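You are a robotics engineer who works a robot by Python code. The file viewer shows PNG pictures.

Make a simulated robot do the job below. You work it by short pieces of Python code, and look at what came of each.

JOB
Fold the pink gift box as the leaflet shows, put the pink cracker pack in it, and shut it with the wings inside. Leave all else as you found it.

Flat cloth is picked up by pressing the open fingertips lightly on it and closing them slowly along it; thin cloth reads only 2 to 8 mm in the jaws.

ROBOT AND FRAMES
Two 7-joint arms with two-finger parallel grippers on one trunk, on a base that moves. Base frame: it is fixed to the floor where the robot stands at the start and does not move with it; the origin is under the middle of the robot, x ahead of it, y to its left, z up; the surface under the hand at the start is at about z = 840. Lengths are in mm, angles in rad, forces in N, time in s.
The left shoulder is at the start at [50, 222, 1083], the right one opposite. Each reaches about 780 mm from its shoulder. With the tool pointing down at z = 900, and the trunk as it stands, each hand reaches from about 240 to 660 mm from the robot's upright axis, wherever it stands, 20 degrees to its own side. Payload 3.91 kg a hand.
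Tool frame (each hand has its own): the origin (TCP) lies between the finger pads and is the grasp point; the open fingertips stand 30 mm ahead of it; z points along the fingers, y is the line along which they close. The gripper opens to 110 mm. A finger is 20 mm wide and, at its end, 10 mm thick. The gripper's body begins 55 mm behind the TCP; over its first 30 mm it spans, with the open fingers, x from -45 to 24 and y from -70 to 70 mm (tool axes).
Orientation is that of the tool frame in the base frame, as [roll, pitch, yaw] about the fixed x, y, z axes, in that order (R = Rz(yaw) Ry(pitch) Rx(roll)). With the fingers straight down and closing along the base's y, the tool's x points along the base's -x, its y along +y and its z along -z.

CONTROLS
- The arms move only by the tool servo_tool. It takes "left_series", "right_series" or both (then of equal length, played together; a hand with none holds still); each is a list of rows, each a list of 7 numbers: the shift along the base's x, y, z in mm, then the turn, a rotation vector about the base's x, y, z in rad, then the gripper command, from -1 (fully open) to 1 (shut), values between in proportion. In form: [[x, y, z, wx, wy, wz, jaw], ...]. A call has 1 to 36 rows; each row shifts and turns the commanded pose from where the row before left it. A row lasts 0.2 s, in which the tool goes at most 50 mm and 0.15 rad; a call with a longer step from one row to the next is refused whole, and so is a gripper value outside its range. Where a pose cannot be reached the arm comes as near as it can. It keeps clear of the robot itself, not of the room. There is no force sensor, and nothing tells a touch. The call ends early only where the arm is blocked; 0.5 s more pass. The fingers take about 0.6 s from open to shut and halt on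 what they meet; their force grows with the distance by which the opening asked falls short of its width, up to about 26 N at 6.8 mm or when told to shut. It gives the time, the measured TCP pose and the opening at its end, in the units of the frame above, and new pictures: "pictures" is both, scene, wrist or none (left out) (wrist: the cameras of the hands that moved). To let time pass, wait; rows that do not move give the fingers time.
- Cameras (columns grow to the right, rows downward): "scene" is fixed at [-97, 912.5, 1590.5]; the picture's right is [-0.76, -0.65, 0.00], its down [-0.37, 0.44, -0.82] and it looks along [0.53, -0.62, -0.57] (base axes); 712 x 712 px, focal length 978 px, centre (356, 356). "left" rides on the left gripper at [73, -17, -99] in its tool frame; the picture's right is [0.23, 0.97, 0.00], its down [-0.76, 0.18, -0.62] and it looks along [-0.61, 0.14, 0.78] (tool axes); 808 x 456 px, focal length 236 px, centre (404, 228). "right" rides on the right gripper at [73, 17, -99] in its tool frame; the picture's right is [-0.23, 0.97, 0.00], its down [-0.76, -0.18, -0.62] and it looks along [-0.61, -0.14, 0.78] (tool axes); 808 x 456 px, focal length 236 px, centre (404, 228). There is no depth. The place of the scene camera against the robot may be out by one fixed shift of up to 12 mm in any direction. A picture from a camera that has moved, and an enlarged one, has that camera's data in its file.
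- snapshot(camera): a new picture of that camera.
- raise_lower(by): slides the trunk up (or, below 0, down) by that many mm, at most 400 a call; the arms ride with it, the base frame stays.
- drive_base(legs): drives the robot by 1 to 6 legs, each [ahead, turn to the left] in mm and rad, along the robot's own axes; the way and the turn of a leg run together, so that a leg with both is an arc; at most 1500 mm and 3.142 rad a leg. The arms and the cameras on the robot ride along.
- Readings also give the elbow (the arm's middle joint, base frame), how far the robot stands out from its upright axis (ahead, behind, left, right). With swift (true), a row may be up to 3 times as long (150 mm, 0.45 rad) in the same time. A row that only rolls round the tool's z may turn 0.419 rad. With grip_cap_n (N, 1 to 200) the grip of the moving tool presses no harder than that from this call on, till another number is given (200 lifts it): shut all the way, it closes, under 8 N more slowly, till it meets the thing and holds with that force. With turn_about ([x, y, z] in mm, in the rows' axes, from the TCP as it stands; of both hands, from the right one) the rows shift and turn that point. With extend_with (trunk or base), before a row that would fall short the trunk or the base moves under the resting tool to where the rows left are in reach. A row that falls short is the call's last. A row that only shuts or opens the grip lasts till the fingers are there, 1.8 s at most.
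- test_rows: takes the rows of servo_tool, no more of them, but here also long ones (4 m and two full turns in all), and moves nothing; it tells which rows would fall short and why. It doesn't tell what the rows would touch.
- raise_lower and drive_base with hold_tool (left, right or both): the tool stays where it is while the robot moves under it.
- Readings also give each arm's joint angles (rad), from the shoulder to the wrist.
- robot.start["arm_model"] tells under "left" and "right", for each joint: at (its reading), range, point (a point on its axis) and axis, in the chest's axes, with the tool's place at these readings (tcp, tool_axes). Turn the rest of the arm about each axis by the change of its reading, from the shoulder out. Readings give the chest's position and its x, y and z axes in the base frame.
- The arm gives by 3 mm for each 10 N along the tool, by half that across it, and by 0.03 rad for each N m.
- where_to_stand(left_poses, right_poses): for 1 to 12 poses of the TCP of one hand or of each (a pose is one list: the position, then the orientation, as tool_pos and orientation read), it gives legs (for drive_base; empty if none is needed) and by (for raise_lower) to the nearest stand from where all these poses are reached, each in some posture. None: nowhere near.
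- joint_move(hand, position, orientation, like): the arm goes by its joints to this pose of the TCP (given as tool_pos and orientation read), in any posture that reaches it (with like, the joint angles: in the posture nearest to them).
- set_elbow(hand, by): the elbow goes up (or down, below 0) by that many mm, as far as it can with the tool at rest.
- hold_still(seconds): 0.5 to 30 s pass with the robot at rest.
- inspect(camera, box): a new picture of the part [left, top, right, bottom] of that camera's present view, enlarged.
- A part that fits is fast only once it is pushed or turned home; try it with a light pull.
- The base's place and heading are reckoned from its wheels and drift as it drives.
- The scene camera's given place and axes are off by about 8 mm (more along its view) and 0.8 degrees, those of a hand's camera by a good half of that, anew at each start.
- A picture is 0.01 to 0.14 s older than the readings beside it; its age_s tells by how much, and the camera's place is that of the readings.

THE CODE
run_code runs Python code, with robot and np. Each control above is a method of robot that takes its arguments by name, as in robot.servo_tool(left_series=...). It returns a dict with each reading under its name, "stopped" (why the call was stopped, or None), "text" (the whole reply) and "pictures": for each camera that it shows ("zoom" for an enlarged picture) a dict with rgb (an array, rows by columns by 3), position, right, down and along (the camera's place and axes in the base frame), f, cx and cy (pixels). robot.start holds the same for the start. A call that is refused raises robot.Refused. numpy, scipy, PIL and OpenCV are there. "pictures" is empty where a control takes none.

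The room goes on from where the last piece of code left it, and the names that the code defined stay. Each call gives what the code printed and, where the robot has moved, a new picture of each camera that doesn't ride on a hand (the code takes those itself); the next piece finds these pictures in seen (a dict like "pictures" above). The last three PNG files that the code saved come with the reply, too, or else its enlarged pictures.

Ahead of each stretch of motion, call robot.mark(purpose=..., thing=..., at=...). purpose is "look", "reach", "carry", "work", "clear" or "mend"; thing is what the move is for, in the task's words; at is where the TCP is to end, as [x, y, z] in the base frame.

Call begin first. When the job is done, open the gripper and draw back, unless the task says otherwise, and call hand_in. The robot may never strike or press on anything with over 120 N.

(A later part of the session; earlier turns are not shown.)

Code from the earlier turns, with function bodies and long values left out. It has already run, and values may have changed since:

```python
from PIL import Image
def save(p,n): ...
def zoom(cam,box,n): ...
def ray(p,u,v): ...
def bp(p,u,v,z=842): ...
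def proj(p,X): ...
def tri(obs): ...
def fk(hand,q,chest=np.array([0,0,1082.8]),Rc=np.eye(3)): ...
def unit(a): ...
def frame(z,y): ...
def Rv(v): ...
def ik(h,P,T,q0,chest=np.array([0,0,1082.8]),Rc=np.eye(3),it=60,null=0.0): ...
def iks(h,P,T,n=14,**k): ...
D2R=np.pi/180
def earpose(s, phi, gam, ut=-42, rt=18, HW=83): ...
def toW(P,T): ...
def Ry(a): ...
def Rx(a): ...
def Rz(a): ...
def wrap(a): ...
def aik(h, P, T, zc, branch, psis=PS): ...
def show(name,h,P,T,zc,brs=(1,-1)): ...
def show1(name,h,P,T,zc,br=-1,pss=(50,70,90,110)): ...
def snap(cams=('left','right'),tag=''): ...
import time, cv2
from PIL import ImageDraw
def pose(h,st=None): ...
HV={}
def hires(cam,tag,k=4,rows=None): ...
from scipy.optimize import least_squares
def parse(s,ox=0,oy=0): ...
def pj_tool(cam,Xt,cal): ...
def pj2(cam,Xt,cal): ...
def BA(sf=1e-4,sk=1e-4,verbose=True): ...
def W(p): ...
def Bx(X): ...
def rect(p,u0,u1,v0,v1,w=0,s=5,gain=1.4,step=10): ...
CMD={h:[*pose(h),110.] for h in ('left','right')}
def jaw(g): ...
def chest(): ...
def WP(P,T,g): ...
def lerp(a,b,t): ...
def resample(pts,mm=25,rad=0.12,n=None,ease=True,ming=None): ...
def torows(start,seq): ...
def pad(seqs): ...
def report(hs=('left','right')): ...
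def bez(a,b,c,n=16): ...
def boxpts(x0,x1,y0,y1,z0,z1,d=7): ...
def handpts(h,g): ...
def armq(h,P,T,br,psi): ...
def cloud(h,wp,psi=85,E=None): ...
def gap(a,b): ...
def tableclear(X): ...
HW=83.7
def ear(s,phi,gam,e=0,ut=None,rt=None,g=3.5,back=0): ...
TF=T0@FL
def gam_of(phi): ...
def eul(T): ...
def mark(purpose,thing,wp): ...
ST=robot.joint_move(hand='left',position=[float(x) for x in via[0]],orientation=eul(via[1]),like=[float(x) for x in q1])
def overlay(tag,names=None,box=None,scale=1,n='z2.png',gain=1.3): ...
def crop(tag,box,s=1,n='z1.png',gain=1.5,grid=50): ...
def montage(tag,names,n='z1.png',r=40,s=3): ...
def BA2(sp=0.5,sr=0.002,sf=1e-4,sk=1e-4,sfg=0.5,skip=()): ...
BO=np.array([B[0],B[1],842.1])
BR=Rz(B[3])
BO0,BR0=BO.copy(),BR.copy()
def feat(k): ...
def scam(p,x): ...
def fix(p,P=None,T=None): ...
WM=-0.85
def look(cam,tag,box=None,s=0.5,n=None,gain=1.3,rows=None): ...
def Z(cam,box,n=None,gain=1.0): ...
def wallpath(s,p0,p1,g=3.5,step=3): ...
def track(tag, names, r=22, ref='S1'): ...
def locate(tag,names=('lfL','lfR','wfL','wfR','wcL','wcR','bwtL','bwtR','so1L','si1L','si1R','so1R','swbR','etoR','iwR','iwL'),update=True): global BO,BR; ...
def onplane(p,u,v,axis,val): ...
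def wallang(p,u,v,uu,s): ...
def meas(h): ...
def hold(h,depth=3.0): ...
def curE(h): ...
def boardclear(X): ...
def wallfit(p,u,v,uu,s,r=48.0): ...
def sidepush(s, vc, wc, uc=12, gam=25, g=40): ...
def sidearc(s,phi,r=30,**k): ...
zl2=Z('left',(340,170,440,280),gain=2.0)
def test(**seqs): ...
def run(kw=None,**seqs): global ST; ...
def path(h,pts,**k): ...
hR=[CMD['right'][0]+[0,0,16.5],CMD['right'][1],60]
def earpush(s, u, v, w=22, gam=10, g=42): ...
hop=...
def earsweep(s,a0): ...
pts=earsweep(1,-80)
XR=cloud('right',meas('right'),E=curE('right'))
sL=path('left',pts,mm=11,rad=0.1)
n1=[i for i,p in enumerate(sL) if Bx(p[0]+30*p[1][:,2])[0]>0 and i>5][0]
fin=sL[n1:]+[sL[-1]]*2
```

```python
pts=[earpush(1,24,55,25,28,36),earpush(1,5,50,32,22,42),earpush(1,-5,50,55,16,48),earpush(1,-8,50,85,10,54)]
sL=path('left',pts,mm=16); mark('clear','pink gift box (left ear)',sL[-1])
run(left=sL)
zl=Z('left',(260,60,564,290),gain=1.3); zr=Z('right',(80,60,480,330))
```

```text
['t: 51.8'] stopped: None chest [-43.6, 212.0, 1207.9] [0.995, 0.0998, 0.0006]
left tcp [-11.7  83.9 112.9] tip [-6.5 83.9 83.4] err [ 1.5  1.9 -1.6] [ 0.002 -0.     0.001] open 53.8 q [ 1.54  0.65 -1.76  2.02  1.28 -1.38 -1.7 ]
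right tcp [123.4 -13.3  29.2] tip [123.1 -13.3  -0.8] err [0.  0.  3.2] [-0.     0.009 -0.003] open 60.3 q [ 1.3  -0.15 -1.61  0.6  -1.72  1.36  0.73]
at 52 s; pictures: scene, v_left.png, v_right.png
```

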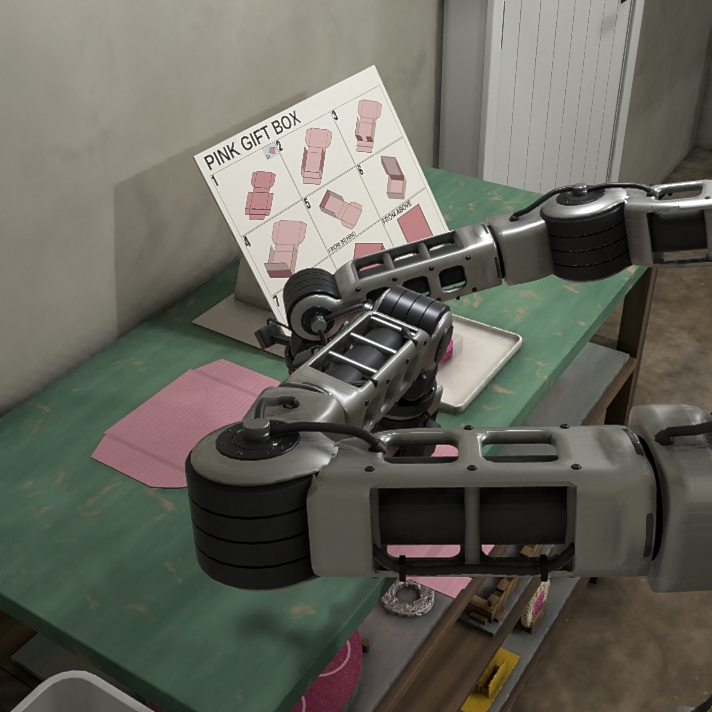

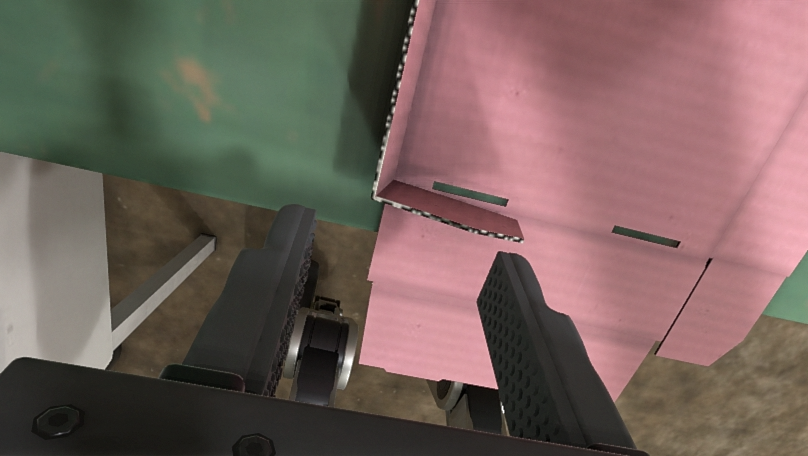

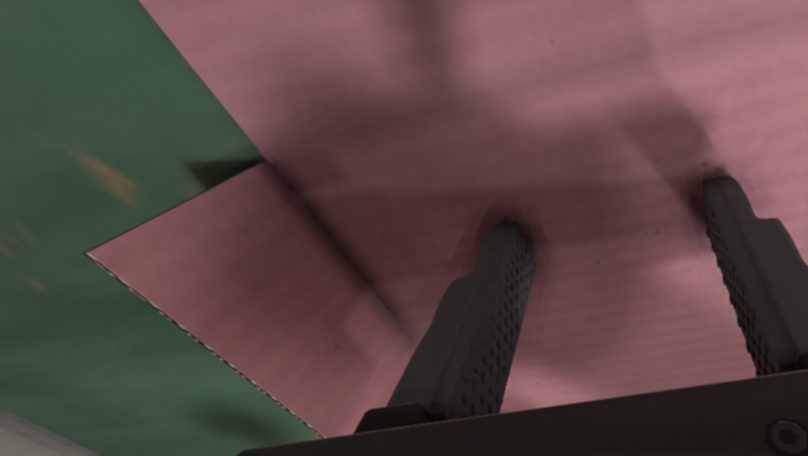

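```python
print(wallfit(zl,374,198,0,1),onplane(zl,523,241,2,46),onplane(zl,516,220,2,12))
def clearall(X):
    b=Bx(X)
    def dbox(lo,hi): return np.linalg.norm(np.maximum(0,np.maximum(np.array(lo)-b,b-np.array(hi))),axis=1).min().round()
    leaf=((b[:,0]-272)*np.cos(0.42)-b[:,2]*np.sin(0.42)); m=b[:,1]<-160
    return dict(table=dbox([-26,-900,-40],[600,315,-1.5]),box=dbox([-104,-132,-2],[390,132,0]),walls=dbox([-5,28,0],[172,95,53]),tray=dbox([35,-385,0],[245,-180,40]),leaf=(-leaf[m].max()).round() if m.any() else None)
liftR=WP([108,-45,135],TF,60)
preR=ear(-1,0,65,back=65,g=24); viaR=WP([-135,-160,95],BR.T@preR[1],60); c,Rc=chest()
q0=armq('right',liftR[0],liftR[1],1,80)[0]; XL=cloud('left',meas('left'),E=curE('left')); print(q0, gap(XL,cloud('right',liftR)))
for psi in (100,):
  q1=armq('right',viaR[0],viaR[1],-1,psi)[0]; print(q1)
  for t in np.linspace(0,1,11):
    P,T,pts,_=fk('right',q0+(q1-q0)*t,c,Rc); X=cloud('right',[P,T,60],E=pts[3]); print(Bx(P).round(),clearall(X),gap(XL,X)[0])
```

```text
(77.2, 3.3) [-1.9 33.7 46. ] [-1.3 26.8 12. ]
[ 1.4154  0.1007 -1.4422  1.0596 -1.7602  1.5929  0.9122] (69, array([ 83.,  13., 215.]))
[ 0.6448  1.061  -2.0076  2.2843 -1.454  -1.2319  0.4556]
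[108. -45. 135.] {'table': 106.0, 'box': 105.0, 'walls': 62.0, 'tray': 115.0, 'leaf': 321.0} 69
[104. -30.  91.] {'table': 55.0, 'box': 53.0, 'walls': 21.0, 'tray': 113.0, 'leaf': 296.0} 64
[ 88. -15.  56.] {'table': 14.0, 'box': 13.0, 'walls': 0.0, 'tray': 97.0, 'leaf': 285.0} 50
[63. -3. 32.] {'table': 0.0, 'box': 0.0, 'walls': 0.0, 'tray': 79.0, 'leaf': 274.0} 37
[30.  3. 20.] {'table': 0.0, 'box': 0.0, 'walls': 0.0, 'tray': 68.0, 'leaf': 272.0} 36
[-4.  2. 19.] {'table': 0.0, 'box': 0.0, 'walls': 0.0, 'tray': 59.0, 'leaf': 289.0} 32
[-37.  -8.  28.] {'table': 0.0, 'box': 0.0, 'walls': 18.0, 'tray': 36.0, 'leaf': 259.0} 31
[-67. -29.  43.] {'table': 13.0, 'box': 0.0, 'walls': 53.0, 'tray': 56.0, 'leaf': 284.0} 55
[-91. -62.  61.] {'table': 42.0, 'box': 10.0, 'walls': 96.0, 'tray': 99.0, 'leaf': 325.0} 92
[-113. -106.   79.] {'table': 69.0, 'box': 34.0, 'walls': 141.0, 'tray': 143.0, 'leaf': 374.0} 124
[-135. -160.   95.] {'table': 96.0, 'box': 56.0, 'walls': 198.0, 'tray': 141.0, 'leaf': 374.0} 179
at 52 s; pictures: none, as the robot has not moved
```

```python
import itertools
res=[]
for (u0,v0,w0),(u1,v1,w1),psi,pit in itertools.product([(70,-90,170),(40,-120,190),(0,-150,170),(-30,-170,150)],[(-135,-165,95),(-135,-190,110),(-150,-200,80)],(75,100),(0,)):
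    a=WP([u0,v0,w0],TF,60); b=WP([u1,v1,w1],BR.T@preR[1],60); q0=armq('right',a[0],a[1],1,80)[0]; q1=armq('right',b[0],b[1],-1,psi)[0]
    if q0 is None or q1 is None: continue
    m=1e9;Ls=0;pp=CMD['right'][0];zmin=1e9
    for t in np.linspace(0,1,11):
        P,T,pts,_=fk('right',q0+(q1-q0)*t,c,Rc); d=clearall(cloud('right',[P,T,60],E=pts[3])); m=min(m,*[x for x in d.values() if x is not None]); Ls+=np.linalg.norm(P-pp); pp=P; zmin=min(zmin,Bx(P)[2])
    res.append((m,round(Ls+np.linalg.norm(pp-preR[0])),round(zmin),(u0,v0,w0),(u1,v1,w1),psi,q0.round(1),q1.round(1)))
for r in sorted(res,key=lambda r:r[1]): print(r)
```

```text
(30.0, 651, 80, (0, -150, 170), (-135, -165, 95), 75, array([ 1.4,  0.6, -1.4,  1.8, -1.7,  1.7,  1.2]), array([-0.3,  1. , -1. ,  2.3, -1.7, -0.8,  0.5]))
(32.0, 652, 82, (-30, -170, 150), (-135, -165, 95), 75, array([ 1.3,  0.7, -1.4,  2. , -1.7,  1.7,  1.2]), array([-0.3,  1. , -1. ,  2.3, -1.7, -0.8,  0.5]))
(0.0, 653, 45, (70, -90, 170), (-135, -165, 95), 75, array([ 1.4,  0.3, -1.4,  1.4, -1.7,  1.7,  1. ]), array([-0.3,  1. , -1. ,  2.3, -1.7, -0.8,  0.5]))
(14.0, 655, 63, (-30, -170, 150), (-150, -200, 80), 100, array([ 1.3,  0.7, -1.4,  2. , -1.7,  1.7,  1.2]), array([-0.6,  1.1, -0.7,  2.2, -1.9, -0.7,  0.7]))
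(0.0, 660, 48, (70, -90, 170), (-135, -165, 95), 100, array([ 1.4,  0.3, -1.4,  1.4, -1.7,  1.7,  1. ]), array([ 0.5,  1.1, -1.9,  2.3, -1.5, -1.2,  0.5]))
(32.0, 663, 82, (-30, -170, 150), (-135, -190, 110), 100, array([ 1.3,  0.7, -1.4,  2. , -1.7,  1.7,  1.2]), array([-0.2,  1.2, -1.1,  2.3, -1.6, -0.9,  0.5]))
(26.0, 664, 77, (0, -150, 170), (-135, -165, 95), 100, array([ 1.4,  0.6, -1.4,  1.8, -1.7,  1.7,  1.2]), array([ 0.5,  1.1, -1.9,  2.3, -1.5, -1.2,  0.5]))
(30.0, 664, 80, (0, -150, 170), (-135, -190, 110), 100, array([ 1.4,  0.6, -1.4,  1.8, -1.7,  1.7,  1.2]), array([-0.2,  1.2, -1.1,  2.3, -1.6, -0.9,  0.5]))
(8.0, 666, 56, (0, -150, 170), (-150, -200, 80), 100, array([ 1.4,  0.6, -1.4,  1.8, -1.7,  1.7,  1.2]), array([-0.6,  1.1, -0.7,  2.2, -1.9, -0.7,  0.7]))
(28.0, 666, 78, (-30, -170, 150), (-135, -165, 95), 100, array([ 1.3,  0.7, -1.4,  2. , -1.7,  1.7,  1.2]), array([ 0.5,  1.1, -1.9,  2.3, -1.5, -1.2,  0.5]))
(20.0, 667, 69, (40, -120, 190), (-135, -165, 95), 75, array([ 1.5,  0.5, -1.4,  1.6, -1.7,  1.7,  1.1]), array([-0.3,  1. , -1. ,  2.3, -1.7, -0.8,  0.5]))
(0.0, 672, 46, (70, -90, 170), (-135, -190, 110), 100, array([ 1.4,  0.3, -1.4,  1.4, -1.7,  1.7,  1. ]), array([-0.2,  1.2, -1.1,  2.3, -1.6, -0.9,  0.5]))
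(18.0, 679, 68, (40, -120, 190), (-135, -165, 95), 100, array([ 1.5,  0.5, -1.4,  1.6, -1.7,  1.7,  1.1]), array([ 0.5,  1.1, -1.9,  2.3, -1.5, -1.2,  0.5]))
(20.0, 681, 67, (-30, -170, 150), (-150, -200, 80), 75, array([ 1.3,  0.7, -1.4,  2. , -1.7,  1.7,  1.2]), array([-0.8,  0.7, -0.3,  2.2, -2.5, -0.4,  1.2]))
(37.0, 682, 88, (0, -150, 170), (-135, -190, 110), 75, array([ 1.4,  0.6, -1.4,  1.8, -1.7,  1.7,  1.2]), array([-0.7,  0.9, -0.4,  2.3, -1.9, -0.5,  0.7]))
(39.0, 682, 89, (-30, -170, 150), (-135, -190, 110), 75, array([ 1.3,  0.7, -1.4,  2. , -1.7,  1.7,  1.2]), array([-0.7,  0.9, -0.4,  2.3, -1.9, -0.5,  0.7]))
(20.0, 684, 69, (40, -120, 190), (-135, -190, 110), 100, array([ 1.5,  0.5, -1.4,  1.6, -1.7,  1.7,  1.1]), array([-0.2,  1.2, -1.1,  2.3, -1.6, -0.9,  0.5]))
(0.0, 686, 18, (70, -90, 170), (-150, -200, 80), 100, array([ 1.4,  0.3, -1.4,  1.4, -1.7,  1.7,  1. ]), array([-0.6,  1.1, -0.7,  2.2, -1.9, -0.7,  0.7]))
(0.0, 692, 49, (70, -90, 170), (-135, -190, 110), 75, array([ 1.4,  0.3, -1.4,  1.4, -1.7,  1.7,  1. ]), array([-0.7,  0.9, -0.4,  2.3, -1.9, -0.5,  0.7]))
(12.0, 692, 58, (0, -150, 170), (-150, -200, 80), 75, array([ 1.4,  0.6, -1.4,  1.8, -1.7,  1.7,  1.2]), array([-0.8,  0.7, -0.3,  2.2, -2.5, -0.4,  1.2]))
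(0.0, 695, 41, (40, -120, 190), (-150, -200, 80), 100, array([ 1.5,  0.5, -1.4,  1.6, -1.7,  1.7,  1.1]), array([-0.6,  1.1, -0.7,  2.2, -1.9, -0.7,  0.7]))
(26.0, 701, 74, (40, -120, 190), (-135, -190, 110), 75, array([ 1.5,  0.5, -1.4,  1.6, -1.7,  1.7,  1.1]), array([-0.7,  0.9, -0.4,  2.3, -1.9, -0.5,  0.7]))
(0.0, 711, 20, (70, -90, 170), (-150, -200, 80), 75, array([ 1.4,  0.3, -1.4,  1.4, -1.7,  1.7,  1. ]), array([-0.8,  0.7, -0.3,  2.2, -2.5, -0.4,  1.2]))
(0.0, 720, 42, (40, -120, 190), (-150, -200, 80), 75, array([ 1.5,  0.5, -1.4,  1.6, -1.7,  1.7,  1.1]), array([-0.8,  0.7, -0.3,  2.2, -2.5, -0.4,  1.2]))
at 52 s; pictures: none, as the robot has not moved
```

```python
a=WP([-15,-160,170],TF,60)
pR=[WP([122,-16,60],TF,60)]+bez(WP([122,-16,60],TF,60),W([115,-40,170]),a)
HOLD_L=WP([125,15,30-3.5],TF,60); h1=WP([125,15,50],TF,60)
sR=path('right',pR,mm=28)
sL=[CMD['left']]*3+path('left',bez(CMD['left'],W([118,35,120]),h1),mm=20)+[WP([125,15,37],TF,60),WP([125,15,30],TF,60),HOLD_L]
S=pad({'left':sL,'right':sR}); print(len(sL),len(sR),[gap(cloud('left',l),cloud('right',r))[0] for l,r in zip(S['left'],S['right'])],[clearall(cloud('left',l))['walls'] for l in sL])
q0=armq('right',a[0],a[1],1,80)[0]; viaR=WP([-135,-165,100],BR.T@preR[1],60); q1=armq('right',viaR[0],viaR[1],-1,85)[0]; XL=cloud('left',HOLD_L)
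print([(min(x for x in clearall(X).values() if x is not None),gap(XL,X)[0]) for X in [cloud('right',[*fk('right',q0+(q1-q0)*t,c,Rc)[:2],60],E=fk('right',q0+(q1-q0)*t,c,Rc)[2][3]) for t in np.linspace(0,1,9)]])
test(left=sL,right=sR)
```

```text
17 12 [61, 62, 57, 54, 42, 22, 25, 35, 47, 64, 93, 113, 116, 116, 116, 116, 116] [32.0, 32.0, 32.0, 31.0, 31.0, 30.0, 28.0, 25.0, 21.0, 14.0, 4.0, 0.0, 0.0, 0.0, 0.0, 0.0, 0.0]
[(108.0, 116), (82.0, 113), (49.0, 103), (36.0, 114), (39.0, 141), (48.0, 155), (49.0, 165), (56.0, 186), (62.0, 229)]
every row is in reach
at 52 s; pictures: scene
```

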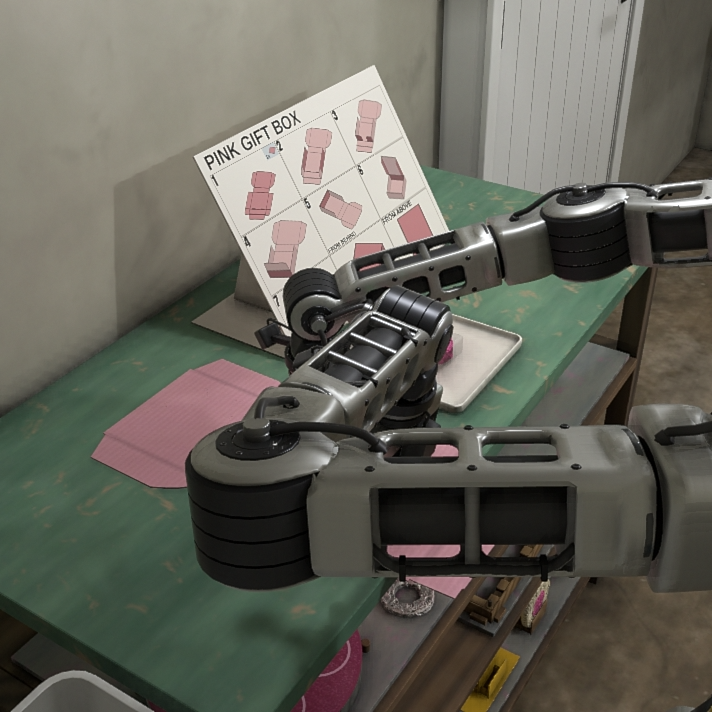

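```python
HOLD_L=WP([125,15,30-2.5],TF,60); sL=[CMD['left']]*2+sL[:-1]+[HOLD_L]
mark('reach','pink gift box',HOLD_L)
run(left=sL,right=sR)
mark('reach','pink gift box (right ear)',viaR)
ST=robot.joint_move(hand='right',position=[float(x) for x in viaR[0]],orientation=eul(viaR[1]),like=[float(x) for x in q1]); print(ST['stopped']); CMD['right']=viaR; report()
hires('scene','S',rows=[1,2,3]); locate('S')
zr=Z('right',(300,0,704,300),gain=1.3); zl=Z('left',(150,0,750,340))
```

```text
['t: 56.0'] stopped: None chest [-42.8, 211.4, 1209.1] [0.995, 0.0998, 0.0005]
left tcp [126.   15.5  30.2] tip [125.8  15.4   0.2] err [1.  0.5 2.7] [-0.001  0.005  0.003] open 59.0 q [ 1.34  0.12 -1.7   0.9   1.49 -1.31 -2.3 ]
right tcp [ -16.9 -158.8  170.6] tip [ -17.4 -158.9  140.6] err [-1.9  1.2  0.6] [-0.003  0.015 -0.004] open 60.3 q [ 1.52  0.67 -1.53  1.9  -1.6   1.6   1.2 ]
None
left tcp [126.1  15.3  30.2] tip [126.   15.3   0.2] err [1.1 0.3 2.7] [-0.001  0.003  0.003] open 59.0 q [ 1.34  0.12 -1.7   0.9   1.49 -1.31 -2.3 ]
right tcp [-134.9 -165.5   99.9] tip [-107.7 -152.8   99.9] err [ 0.1 -0.5 -0.1] [-0.     0.     0.001] open 60.3 q [-0.02  1.1  -1.26  2.3  -1.58 -0.91  0.44]
used ['lfL', 'lfR', 'wfL', 'wfR', 'wcL', 'bwtL', 'si1L', 'iwL'] shift [-0.9  1.2  0. ] yaw -0.0038 res 44.3
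at 60 s; pictures: scene, v_right.png, v_left.png
```

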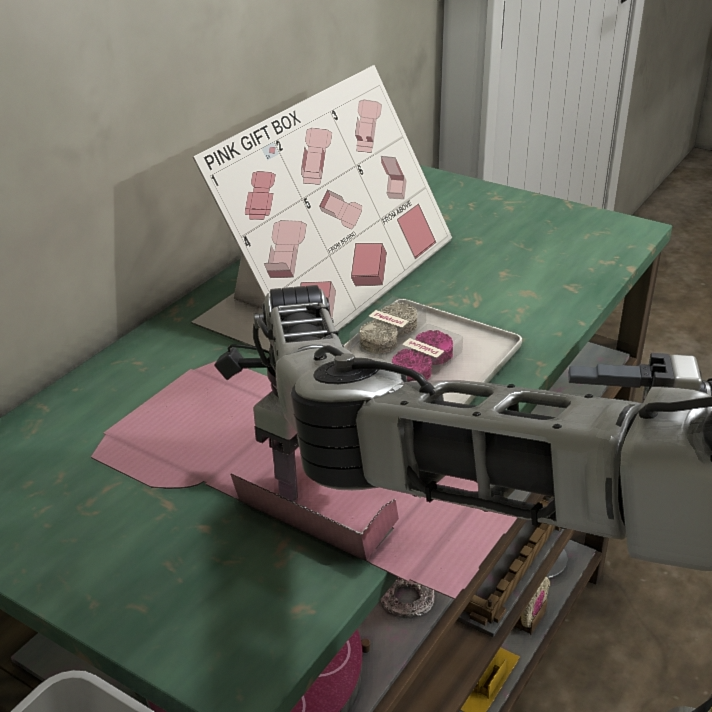

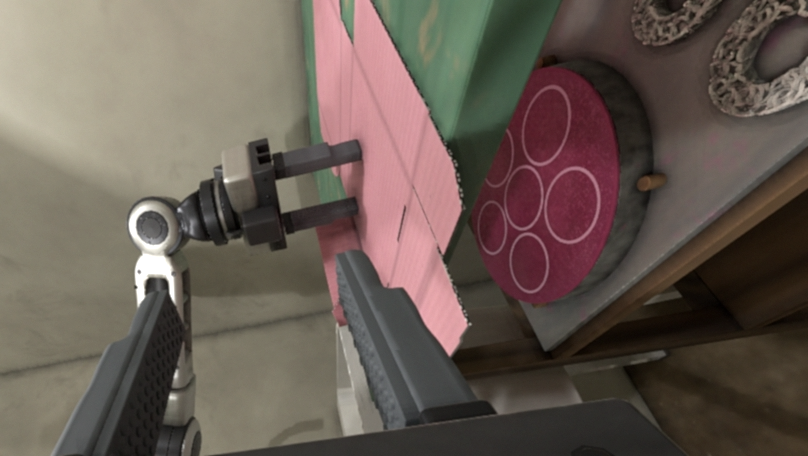

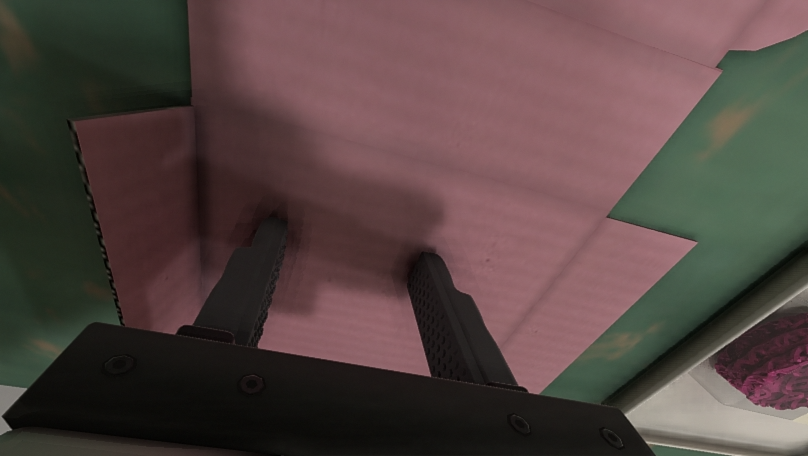

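```python
def locate(tag,names=('lfL','lfR','wfL','wfR','wcL','wcR','bwtL','bwtR','so1L','si1L','si1R','so1R','swbR','etoR','iwR','iwL'),update=True):
    global BO,BR
    ob=track(tag,names); p=fix(HV[tag]); th0=np.arctan2(BR[1,0],BR[0,0])
    while True:
        s=least_squares(lambda x:np.concatenate([proj(p,np.r_[x[:2],BO[2]]+Rz(x[2])@feat(k))-uv for k,uv in ob.items()]),np.r_[BO[:2],th0],loss='soft_l1')
        e=np.linalg.norm(s.fun.reshape(-1,2),axis=1)
        if e.max()<4 or len(ob)<=3: break
        ob.pop(list(ob)[e.argmax()])
    print('used',list(ob),'shift',Bx(np.r_[s.x[:2],BO[2]]).round(1),'yaw',round(s.x[2]-th0,4),'res',e.max().round(1))
    if update: BO=np.r_[s.x[:2],BO[2]]; BR=Rz(s.x[2])
locate('S'); print(BO,BO0)
print({k:proj(zr,W(feat(k))).round() for k in ('etoR','iwR','ntR','echR')},{k:proj(zl,W(feat(k))).round() for k in ('swbR','bbR','bwtR')})
print(wallfit(zl,72,121,170.2,1))
preR=ear(-1,0,65,back=30,g=22)
sR=path('right',bez(CMD['right'],ear(-1,0,65,back=85)[0],preR),mm=20)
run(right=sR)
zr=Z('right',(340,110,500,290),gain=1.4); print({k:proj(zr,W(feat(k))).round() for k in ('etoR','etiR','iwR','echR')})
```

```text
used ['lfL', 'lfR', 'wfL', 'wcL', 'bwtL', 'si1L', 'iwL'] shift [-0.1  0.   0. ] yaw -0.0006 res 3.0
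[369.7901 285.8194 842.1   ] [369.3719 284.0925 842.1   ]
{'etoR': array([461., 213.]), 'iwR': array([465., 328.]), 'ntR': array([412., 188.]), 'echR': array([453., 168.])} {'swbR': array([694., 242.]), 'bbR': array([603., 217.]), 'bwtR': array([718.,  72.])}
(79.2, 2.2)
['t: 61.6'] stopped: None chest [-42.7, 211.4, 1208.9] [0.995, 0.0998, 0.0004]
left tcp [127.   14.7  30.2] tip [126.8  14.7   0.2] err [1.1 0.4 2.7] [-0.001  0.005  0.003] open 59.0 q [ 1.34  0.12 -1.7   0.9   1.49 -1.31 -2.3 ]
right tcp [ -85.3 -130.3   -0.3] tip [ -58.2 -117.6   -0.3] err [1.  0.7 0.5] [-0.004 -0.001  0.004] open 22.7 q [ 0.08  0.78 -1.27  1.83 -1.71 -0.84  0.63]
{'etoR': array([360., 209.]), 'etiR': array([386., 279.]), 'iwR': array([409., 436.]), 'echR': array([342., 112.])}
at 62 s; pictures: scene, v_right.png
```

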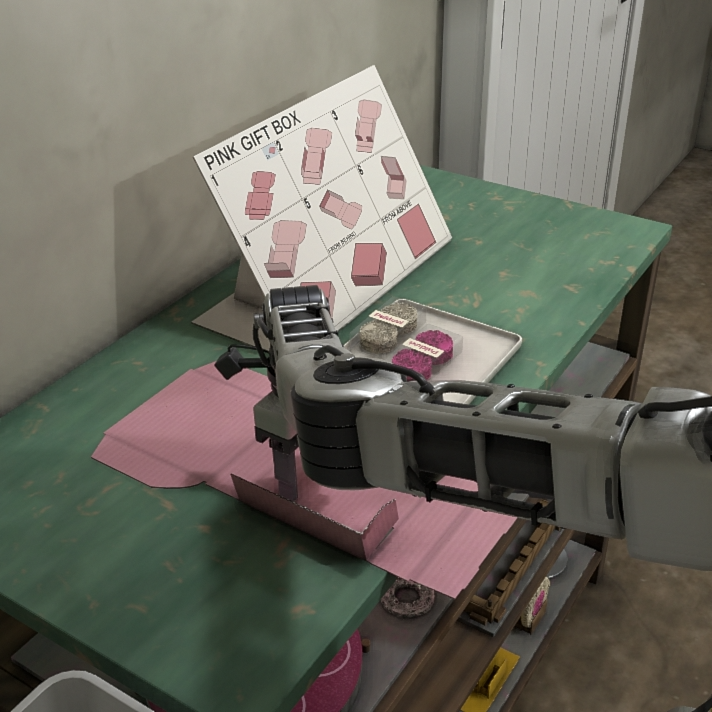

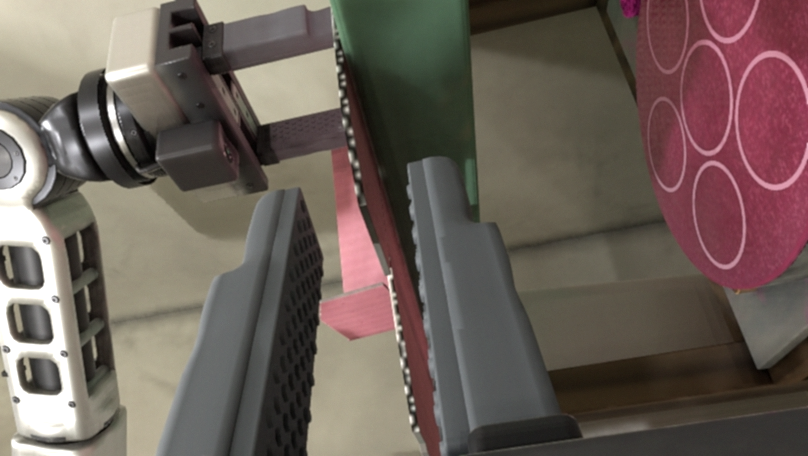

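```python
g0=ear(-1,0,65,ut=-33,g=16); g1=ear(-1,0,65,ut=-33,g=3.5)
mark('reach','pink gift box (right ear)',g0)
run(right=path('right',[g0],mm=12)+[g1])
up=path('right',[ear(-1,p,gam_of(p)) for p in range(6,101,3)],mm=12,rad=0.1)
def edgefollow(s,phi): a=phi*D2R; return sidepush(s,HW+48*np.cos(a)+1.2,WM+48*np.sin(a)-18)
out=[sidepush(-1,100,18,uc=-42,gam=28,g=20),sidepush(-1,123,18,uc=-38,gam=25,g=40),sidepush(-1,123,16,uc=12)]
sO=resample([up[-1]]+out,mm=16,rad=0.1)
XL=cloud('left',meas('left'),E=curE('left')); print([gap(XL,cloud('right',p))[0] for p in up[-5:]+sO]); test(right=up+sO)
mark('work','pink gift box (right wall)',sO[-1])
run(right=up+sO)
zr=Z('right',(200,60,604,340),gain=1.3); zl=Z('left',(400,60,750,300))
```

```text
['t: 63.3'] stopped: None chest [-42.7, 211.3, 1208.9] [0.995, 0.0998, 0.0005]
left tcp [127.   14.7  30.2] tip [126.9  14.7   0.2] err [1.1 0.4 2.7] [-0.001  0.003  0.003] open 59.0 q [ 1.34  0.12 -1.7   0.9   1.49 -1.31 -2.3 ]
right tcp [ -59.2 -118.1   -0.2] tip [ -32.1 -105.4   -0.1] err [1.  0.2 0.6] [ 0.001 -0.003  0.002] open 2.6 q [ 0.12  0.72 -1.25  1.79 -1.67 -0.8   0.61]
[143, 129, 115, 103, 97, 101, 109, 111, 104, 92, 82, 78]
every row is in reach
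['t: 69.1'] stopped: None chest [-42.6, 210.0, 1210.6] [0.995, 0.0998, 0.0005]
left tcp [127.3  14.4  30.2] tip [127.2  14.4   0.2] err [1.3 0.  2.7] [-0.001  0.003  0.005] open 59.1 q [ 1.34  0.12 -1.7   0.9   1.49 -1.3  -2.3 ]
right tcp [   7.4 -102.9   49.5] tip [  20.2 -102.9   22.4] err [-1.   0.1  2.1] [-0.001 -0.004 -0.002] open 40.1 q [ 0.87  0.49 -1.31  1.93  0.55 -1.56 -1.87]
at 69 s; pictures: scene, v_right.png, v_left.png
```

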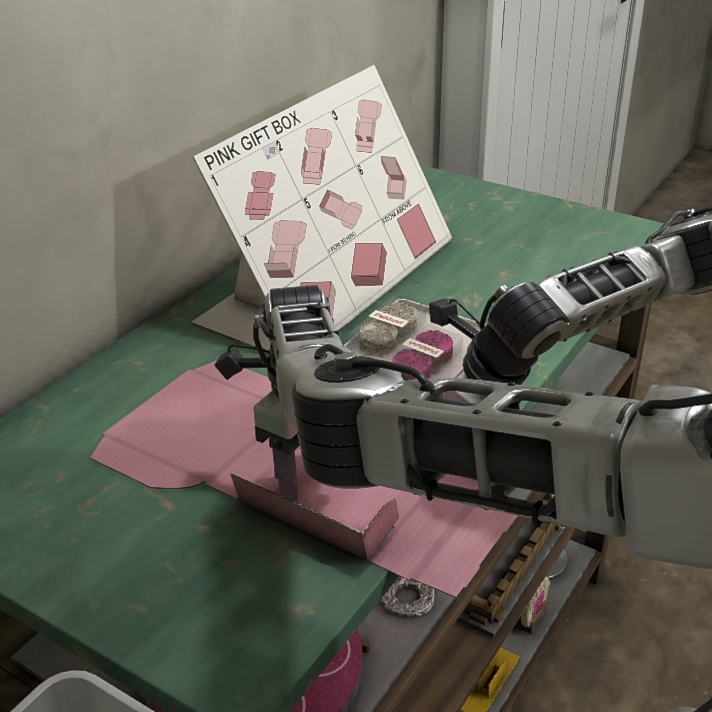

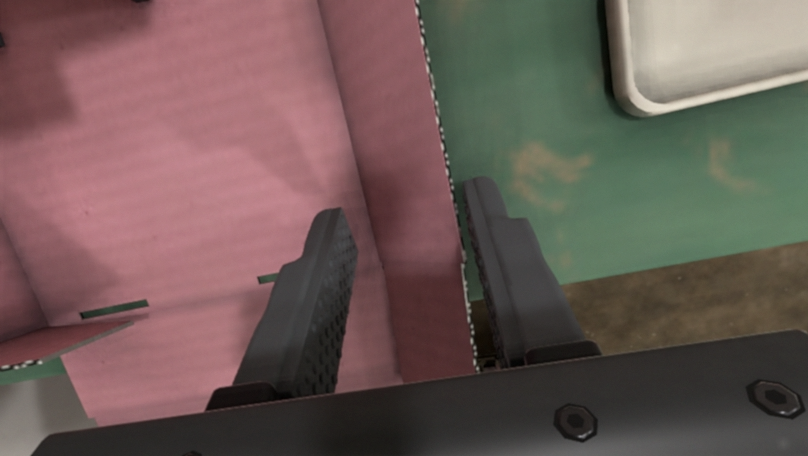

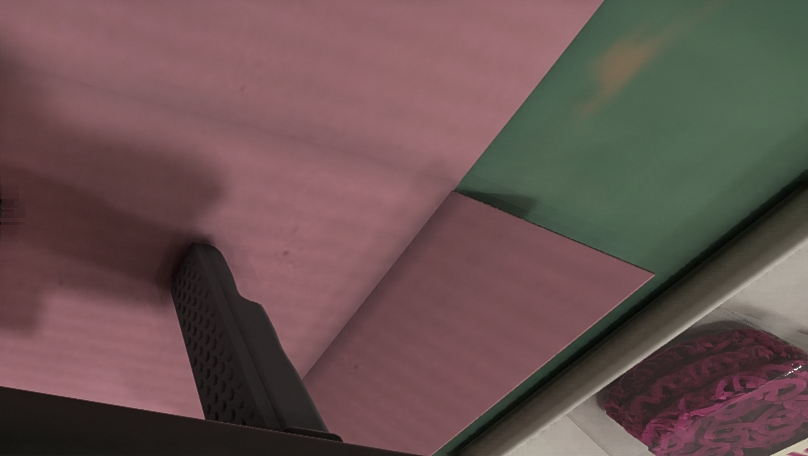

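```python
print(wallfit(zl,655,273,170.2,-1),wallfit(zr,463,258,0,-1))
pts=[edgefollow(-1,p) for p in range(45,91,5)]+[sidearc(-1,p) for p in range(95,166,5)]
sR=path('right',pts,mm=10); print([gap(XL,cloud('right',p,psi=65))[0] for p in sR])
run(right=sR+[sR[-1]]*3)
zr=Z('right',(200,60,604,340),gain=1.3); zl=Z('left',(400,60,750,300))
```

```text
(45.5, 13.3) (39.8, 10.5)
[75, 73, 70, 63, 56, 50, 45, 39, 32, 29]
['t: 71.9'] stopped: None chest [-43.1, 209.8, 1210.5] [0.995, 0.0998, 0.001]
left tcp [127.1  15.   30.2] tip [127.1  15.    0.2] err [1.2 0.6 2.7] [ 0.001  0.001 -0.002] open 59.1 q [ 1.34  0.12 -1.7   0.9   1.49 -1.3  -2.3 ]
right tcp [  8.9 -36.4  43.5] tip [ 21.8 -36.8  16.5] err [ 0.5 -1.3  3.9] [-0.013 -0.011 -0.001] open 41.1 q [ 0.9   0.27 -1.36  1.78  0.5  -1.61 -1.81]
at 72 s; pictures: scene, v_right.png, v_left.png
```

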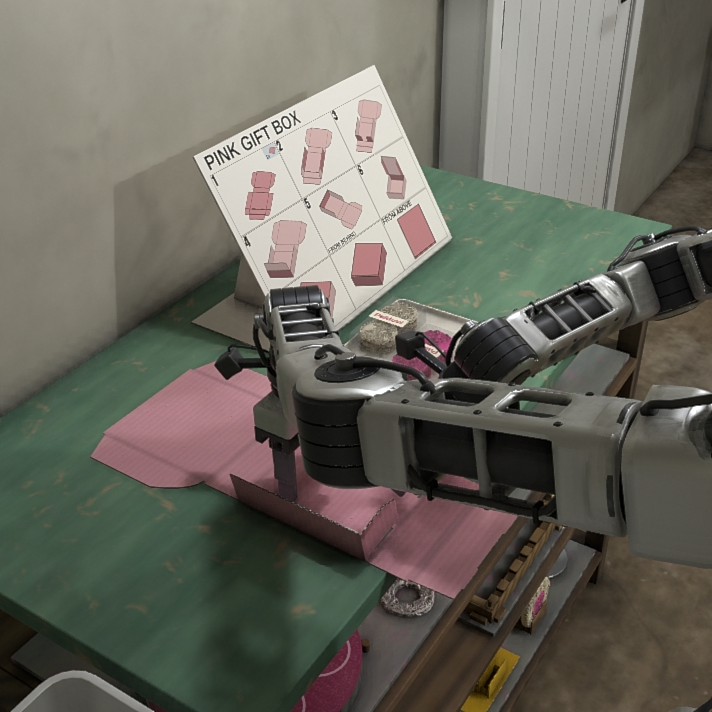

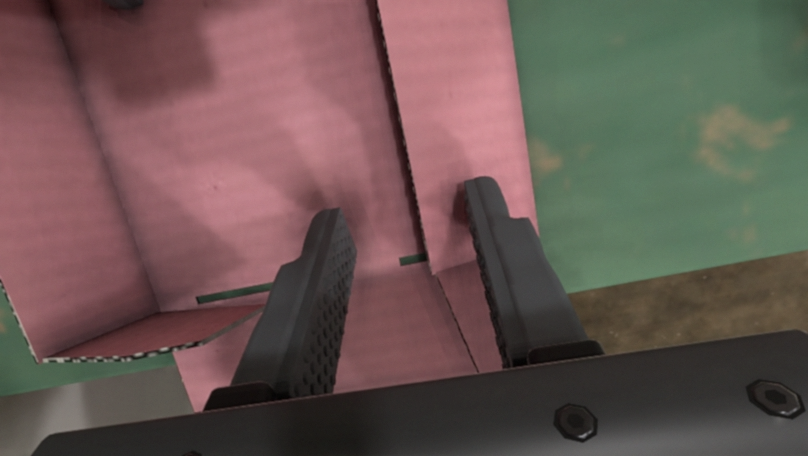

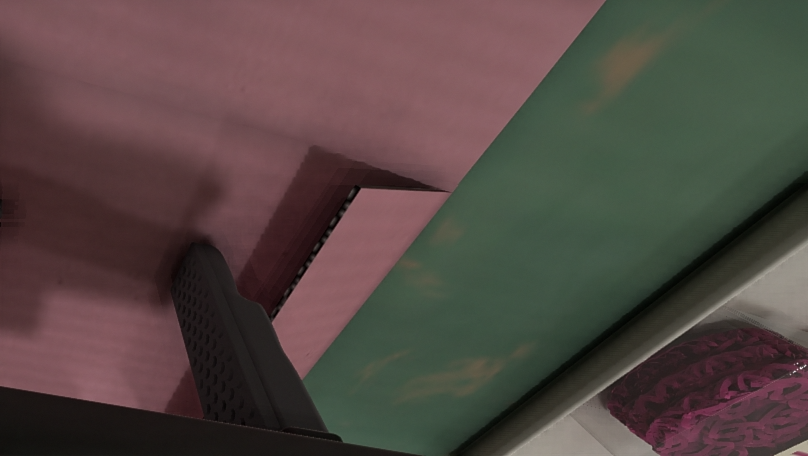

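```python
print(wallfit(zl,357,187,170.2,-1))
pts=[sidearc(-1,p,r=r) for p,r in ((150,30),(135,30),(120,31),(105,33),(90,36))]+[earpush(-1,19,56,52,gam=20),earpush(-1,15,72,60,gam=18),earpush(-1,8,115,60,gam=12),earpush(-1,4,129,48,gam=9),earpush(-1,0,130,24,gam=8)]
sR=path('right',pts,mm=18); mark('reach','pink gift box (right ear)',sR[-1])
run(right=sR)
zr=Z('right',(200,0,604,300),gain=1.3); zl=Z('left',(400,60,750,300))
```

```text
(152.9, 0.2)
['t: 74.9'] stopped: None chest [-42.7, 210.1, 1210.6] [0.995, 0.0998, 0.0005]
left tcp [127.1  15.   30.2] tip [127.   15.    0.2] err [1.2 0.6 2.7] [ 0.001  0.003 -0.002] open 59.1 q [ 1.34  0.12 -1.7   0.9   1.49 -1.3  -2.3 ]
right tcp [  -4.2 -156.    55.4] tip [   0.1 -156.1   25.7] err [-0.   0.   1.7] [-0.005 -0.004 -0.001] open 41.4 q [ 0.87  0.6  -1.16  1.88  0.9  -1.65 -2.06]
at 75 s; pictures: scene, v_right.png, v_left.png
```

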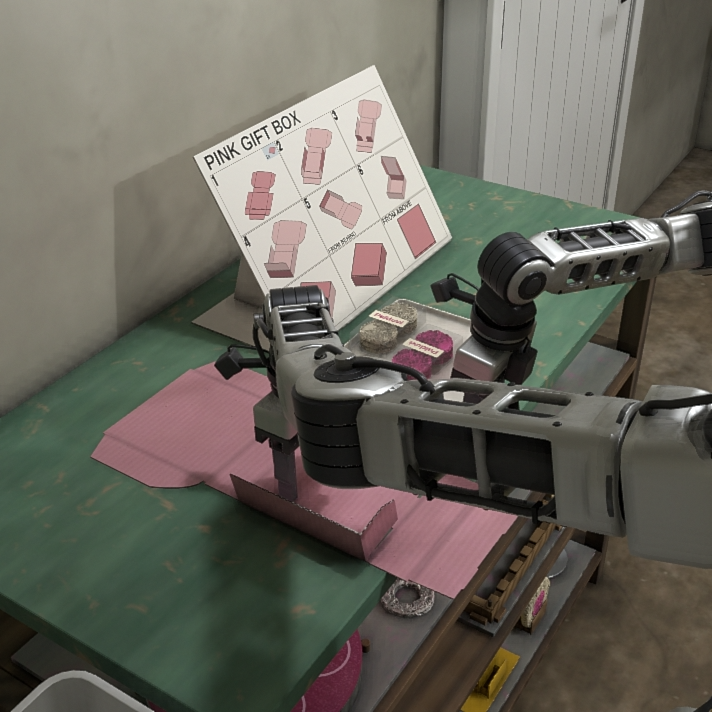

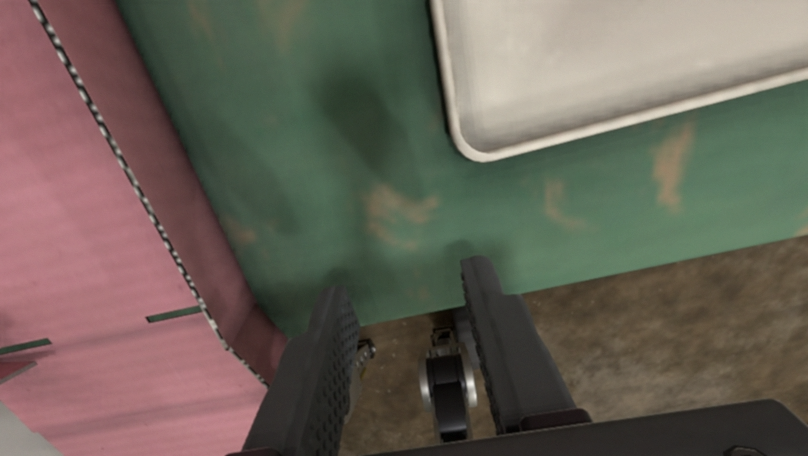

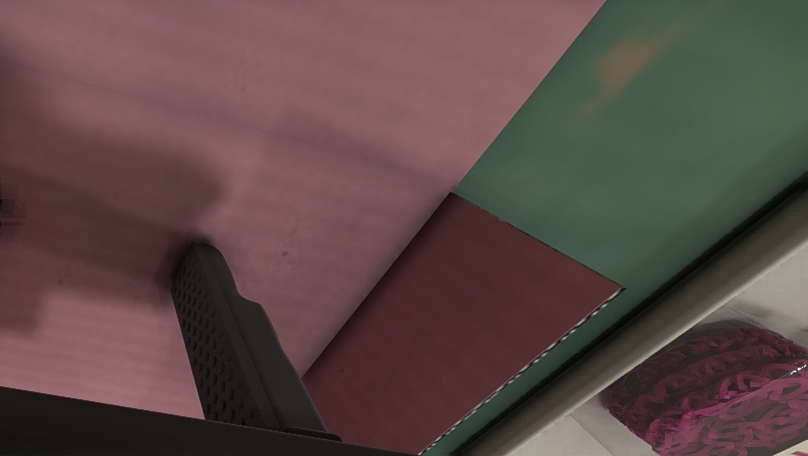

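```python
print(wallfit(zl,623,289,170.2,-1),wallfit(zr,226,346,0,-1))
def earsweep(s,a0,G=48):
    pts=[]
    for a in np.arange(a0,131,10):
        R=39; gam=np.interp(a,[-90,20,110],[8,8,29]); vh=np.interp(a,[-90,0,90],[90,86,88])
        g=np.interp(a,[-90,0,100,130],[42,G,G,35]); pts.append(earpush(s,-R*np.cos(a*D2R),vh-R*np.sin(a*D2R),22,gam,g))
    pts+=[earpush(s,29,64,22,30,21),earpush(s,31,71.5,22,30,8.5)]
    return pts
sR=path('right',earsweep(-1,-80),mm=11,rad=0.1); print([gap(XL,cloud('right',p,psi=65))[0] for p in sR])
mark('work','pink gift box (right ear)',sR[-1])
run(right=sR+[sR[-1]]*3)
zr=Z('right',(300,80,504,260),gain=1.3); zl=Z('left',(400,60,750,300))
```

```text
(77.2, 2.2) (80.7, 7.4)
[108, 113, 111, 108, 103, 96, 88, 82, 80, 76, 74, 74, 72, 69, 68]
['t: 79.5'] stopped: None chest [-42.6, 210.1, 1210.6] [0.995, 0.0998, 0.0005]
left tcp [127.1  14.5  30.2] tip [126.9  14.5   0.2] err [1.1 0.1 2.7] [0.001 0.004 0.001] open 59.4 q [ 1.34  0.12 -1.7   0.9   1.49 -1.3  -2.3 ]
right tcp [ 16.4 -80.8  49.2] tip [ 31.3 -80.8  23.2] err [ 0.4 -0.1  1.2] [0.002 0.003 0.   ] open 6.3 q [ 0.88  0.43 -1.34  1.9   0.45 -1.55 -1.83]
at 79 s; pictures: scene, v_right.png, v_left.png
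```

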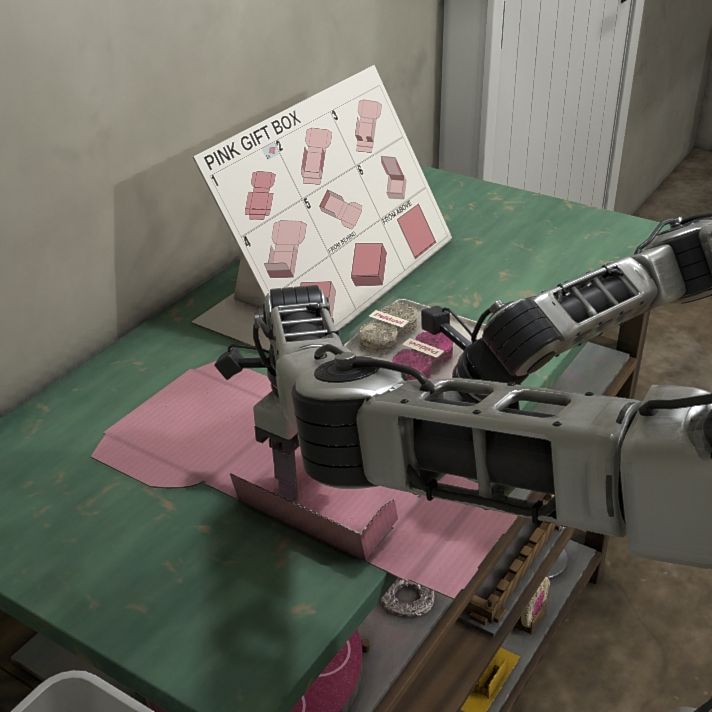

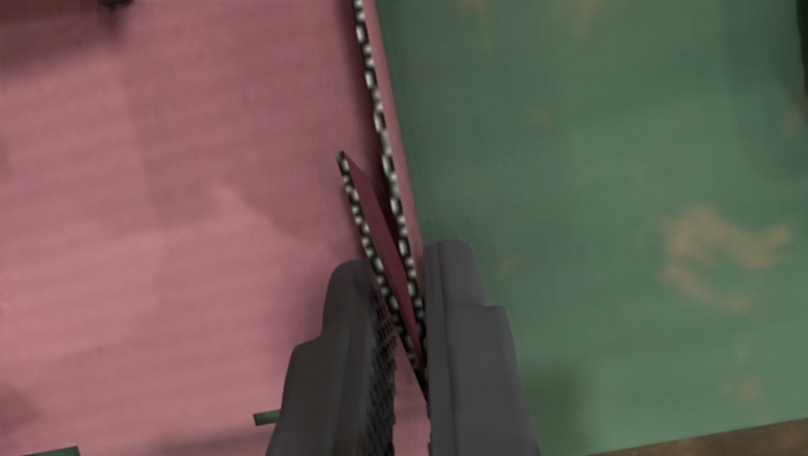

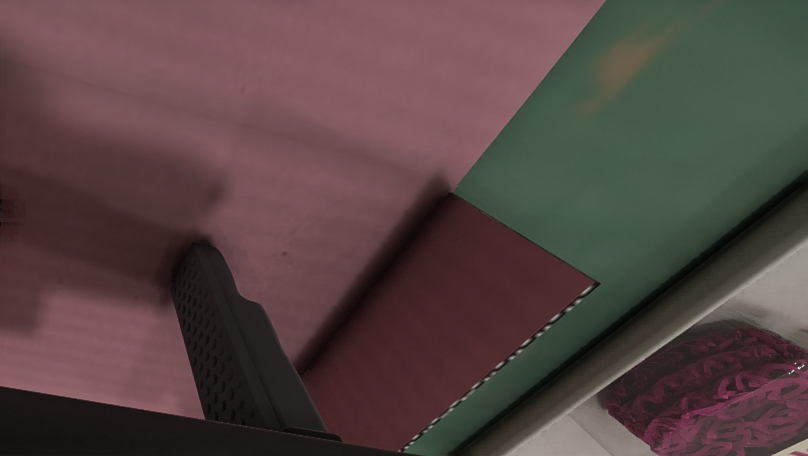

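```python
from scipy.optimize import minimize
LS=np.array([48.5,4.7,46.2]); H0=np.array([-2,WM])
_s=[np.arange(0.5,LS[0],1.0),np.arange(0.5,LS[1],1.0),np.r_[np.arange(0.5,LS[2],0.7),LS[2]]]
def chain(th):
    a=np.cumsum(th); d=np.c_[-np.cos(a),np.sin(a)]; J=np.vstack([H0,H0+np.cumsum(d*LS[:,None],0)])
    return np.vstack([J[i]+np.outer(_s[i],d[i]) for i in range(3)]),J
def sdbox(p,c,h,r):
    q=np.abs(p-c)-(np.array(h)-r); return np.linalg.norm(np.maximum(q,0),axis=1)+np.minimum(q.max(1),0)-r
def tool2(h):
    # h=(u,w of the front pad's tip edge, beta deg, gap)
    b=h[2]*D2R; return np.array(h[:2]),np.array([np.cos(b),-np.sin(b)]),np.array([np.sin(b),np.cos(b)])
def loc(p,h): o,z,y=tool2(h); return np.c_[(p-o)@z,(p-o)@y]
def sdf(l,g):
    return np.min([sdbox(l,[-42.5,-5],[42.5,5],1),sdbox(l,[-42.5,g+5],[42.5,5],1.5),sdbox(l,[-55,g+7.5],[30,7.5],2),sdbox(l,[-55,-7.5],[30,7.5],2),sdbox(l,[-110,g/2],[25,58],2)],0)-0.85
def simulate(traj,mu=0.0,ks=(1,1,1),th0=None):
    th=np.zeros(3) if th0 is None else th0.copy(); mx=th.copy(); out=[]; hp=traj[0]; ks=np.array(ks); KC=0.3
    for h in traj:
        p0,_=chain(th); l0=loc(p0,hp); d0=sdf(l0,hp[3]); N=KC*np.maximum(0,-d0); act=N>0
        l0=l0.copy(); l0[l0[:,1]>hp[3]/2,1]+=h[3]-hp[3]
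        def E(t):
            p,_=chain(t); l=loc(p,h); d=sdf(l,h[3]); m=np.maximum(mx,t)
            e=(ks*np.where(t>mx,0.125*mx**2+0.25*(t**2-mx**2),0.5*(t-0.5*mx)**2)).sum()+0.5*KC*(np.minimum(d,0)**2).sum()+40*max(0,t[0]-91*D2R)**2+40*max(0,t[1]-100*D2R)**2
            if mu and act.any(): e+=mu*(N[act]*np.sqrt(((l[act]-l0[act])**2).sum(1)+0.01)).sum()
            return e
        th=minimize(E,th,method='L-BFGS-B',bounds=[(t-0.06,t+0.06) for t in th]).x; mx=np.maximum(mx,th); hp=h
        p,J=chain(th); out.append((h,th.copy(),J,KC*np.maximum(0,-sdf(loc(p,h),h[3])).sum()))
    return out
def dense(keys,step=1.0):
    keys=np.array(keys,float); out=[]
    for a,b in zip(keys[:-1],keys[1:]):
        n=int(np.ceil(max(np.linalg.norm(b[:2]-a[:2]),abs(b[2]-a[2])*0.8,abs(b[3]-a[3]))/step))+1; out+=[a+(b-a)*t for t in np.linspace(0,1,n)[1:]]
    return out
def drawsim(outs,keys,n='z1.png'):
    s=1.6; Wd,Hh=330,300; im=Image.new('RGB',(Wd*5,Hh*((len(keys)+4)//5)),'white'); d=ImageDraw.Draw(im)
    for i,k in enumerate(keys):
        f=lambda p:(Wd*(i%5)+(p[0]+150)*s,Hh*(i//5)+(140-p[1])*s)
        d.line([f((-24.5,-25)),f((-24.5,-2)),f((55,-2))],fill='green'); d.line([f((0,1.4)),f((0,52))],fill='orange')
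        o,z,y=tool2(k); g=k[3]
        for poly in ([(0,0),(0,-10),(-25,-10),(-25,-15),(-85,-15),(-85,0)],[(0,g),(0,g+10),(-25,g+10),(-25,g+15),(-85,g+15),(-85,g)]): d.polygon([f(o+a*z+b*y) for a,b in poly],outline='black')
        for j,(out,col) in enumerate(zip(outs,('red','blue','purple'))):
            r=min(out,key=lambda r:np.abs(r[0]-k).sum()); d.line([f(p) for p in r[2]],fill=col,width=2); d.text((Wd*(i%5)+4,Hh*(i//5)+14+11*j),str((r[1]/D2R).round())+f' F{r[3]*1000:.0f}',fill=col)
        d.text((Wd*(i%5)+4,Hh*(i//5)+2),str(k),fill='black')
    im.save(n)
KEYS=[(-118,-27,55,12),(-103,-24,55,12),(-97,2,52,12),(-80,22,48,14),(-58,32,45,20),(-35,36,42,28),(-16,38,42,34),(-3.2,39,45,36),(-3.2,38,60,34),(-3.2,35,75,32),(-3.2,26,82,27),(-3.2,18,87,17),(-3,12,90,6.5)]
t0=time.time(); tr=dense(KEYS); outs=[simulate(tr),simulate(tr,mu=0.8),simulate(tr,mu=0.4,ks=(1,0.4,0.4))]; print(time.time()-t0); drawsim(outs,KEYS)
```

```text
43.31809878349304
at 79 s; pictures: z1.png
```

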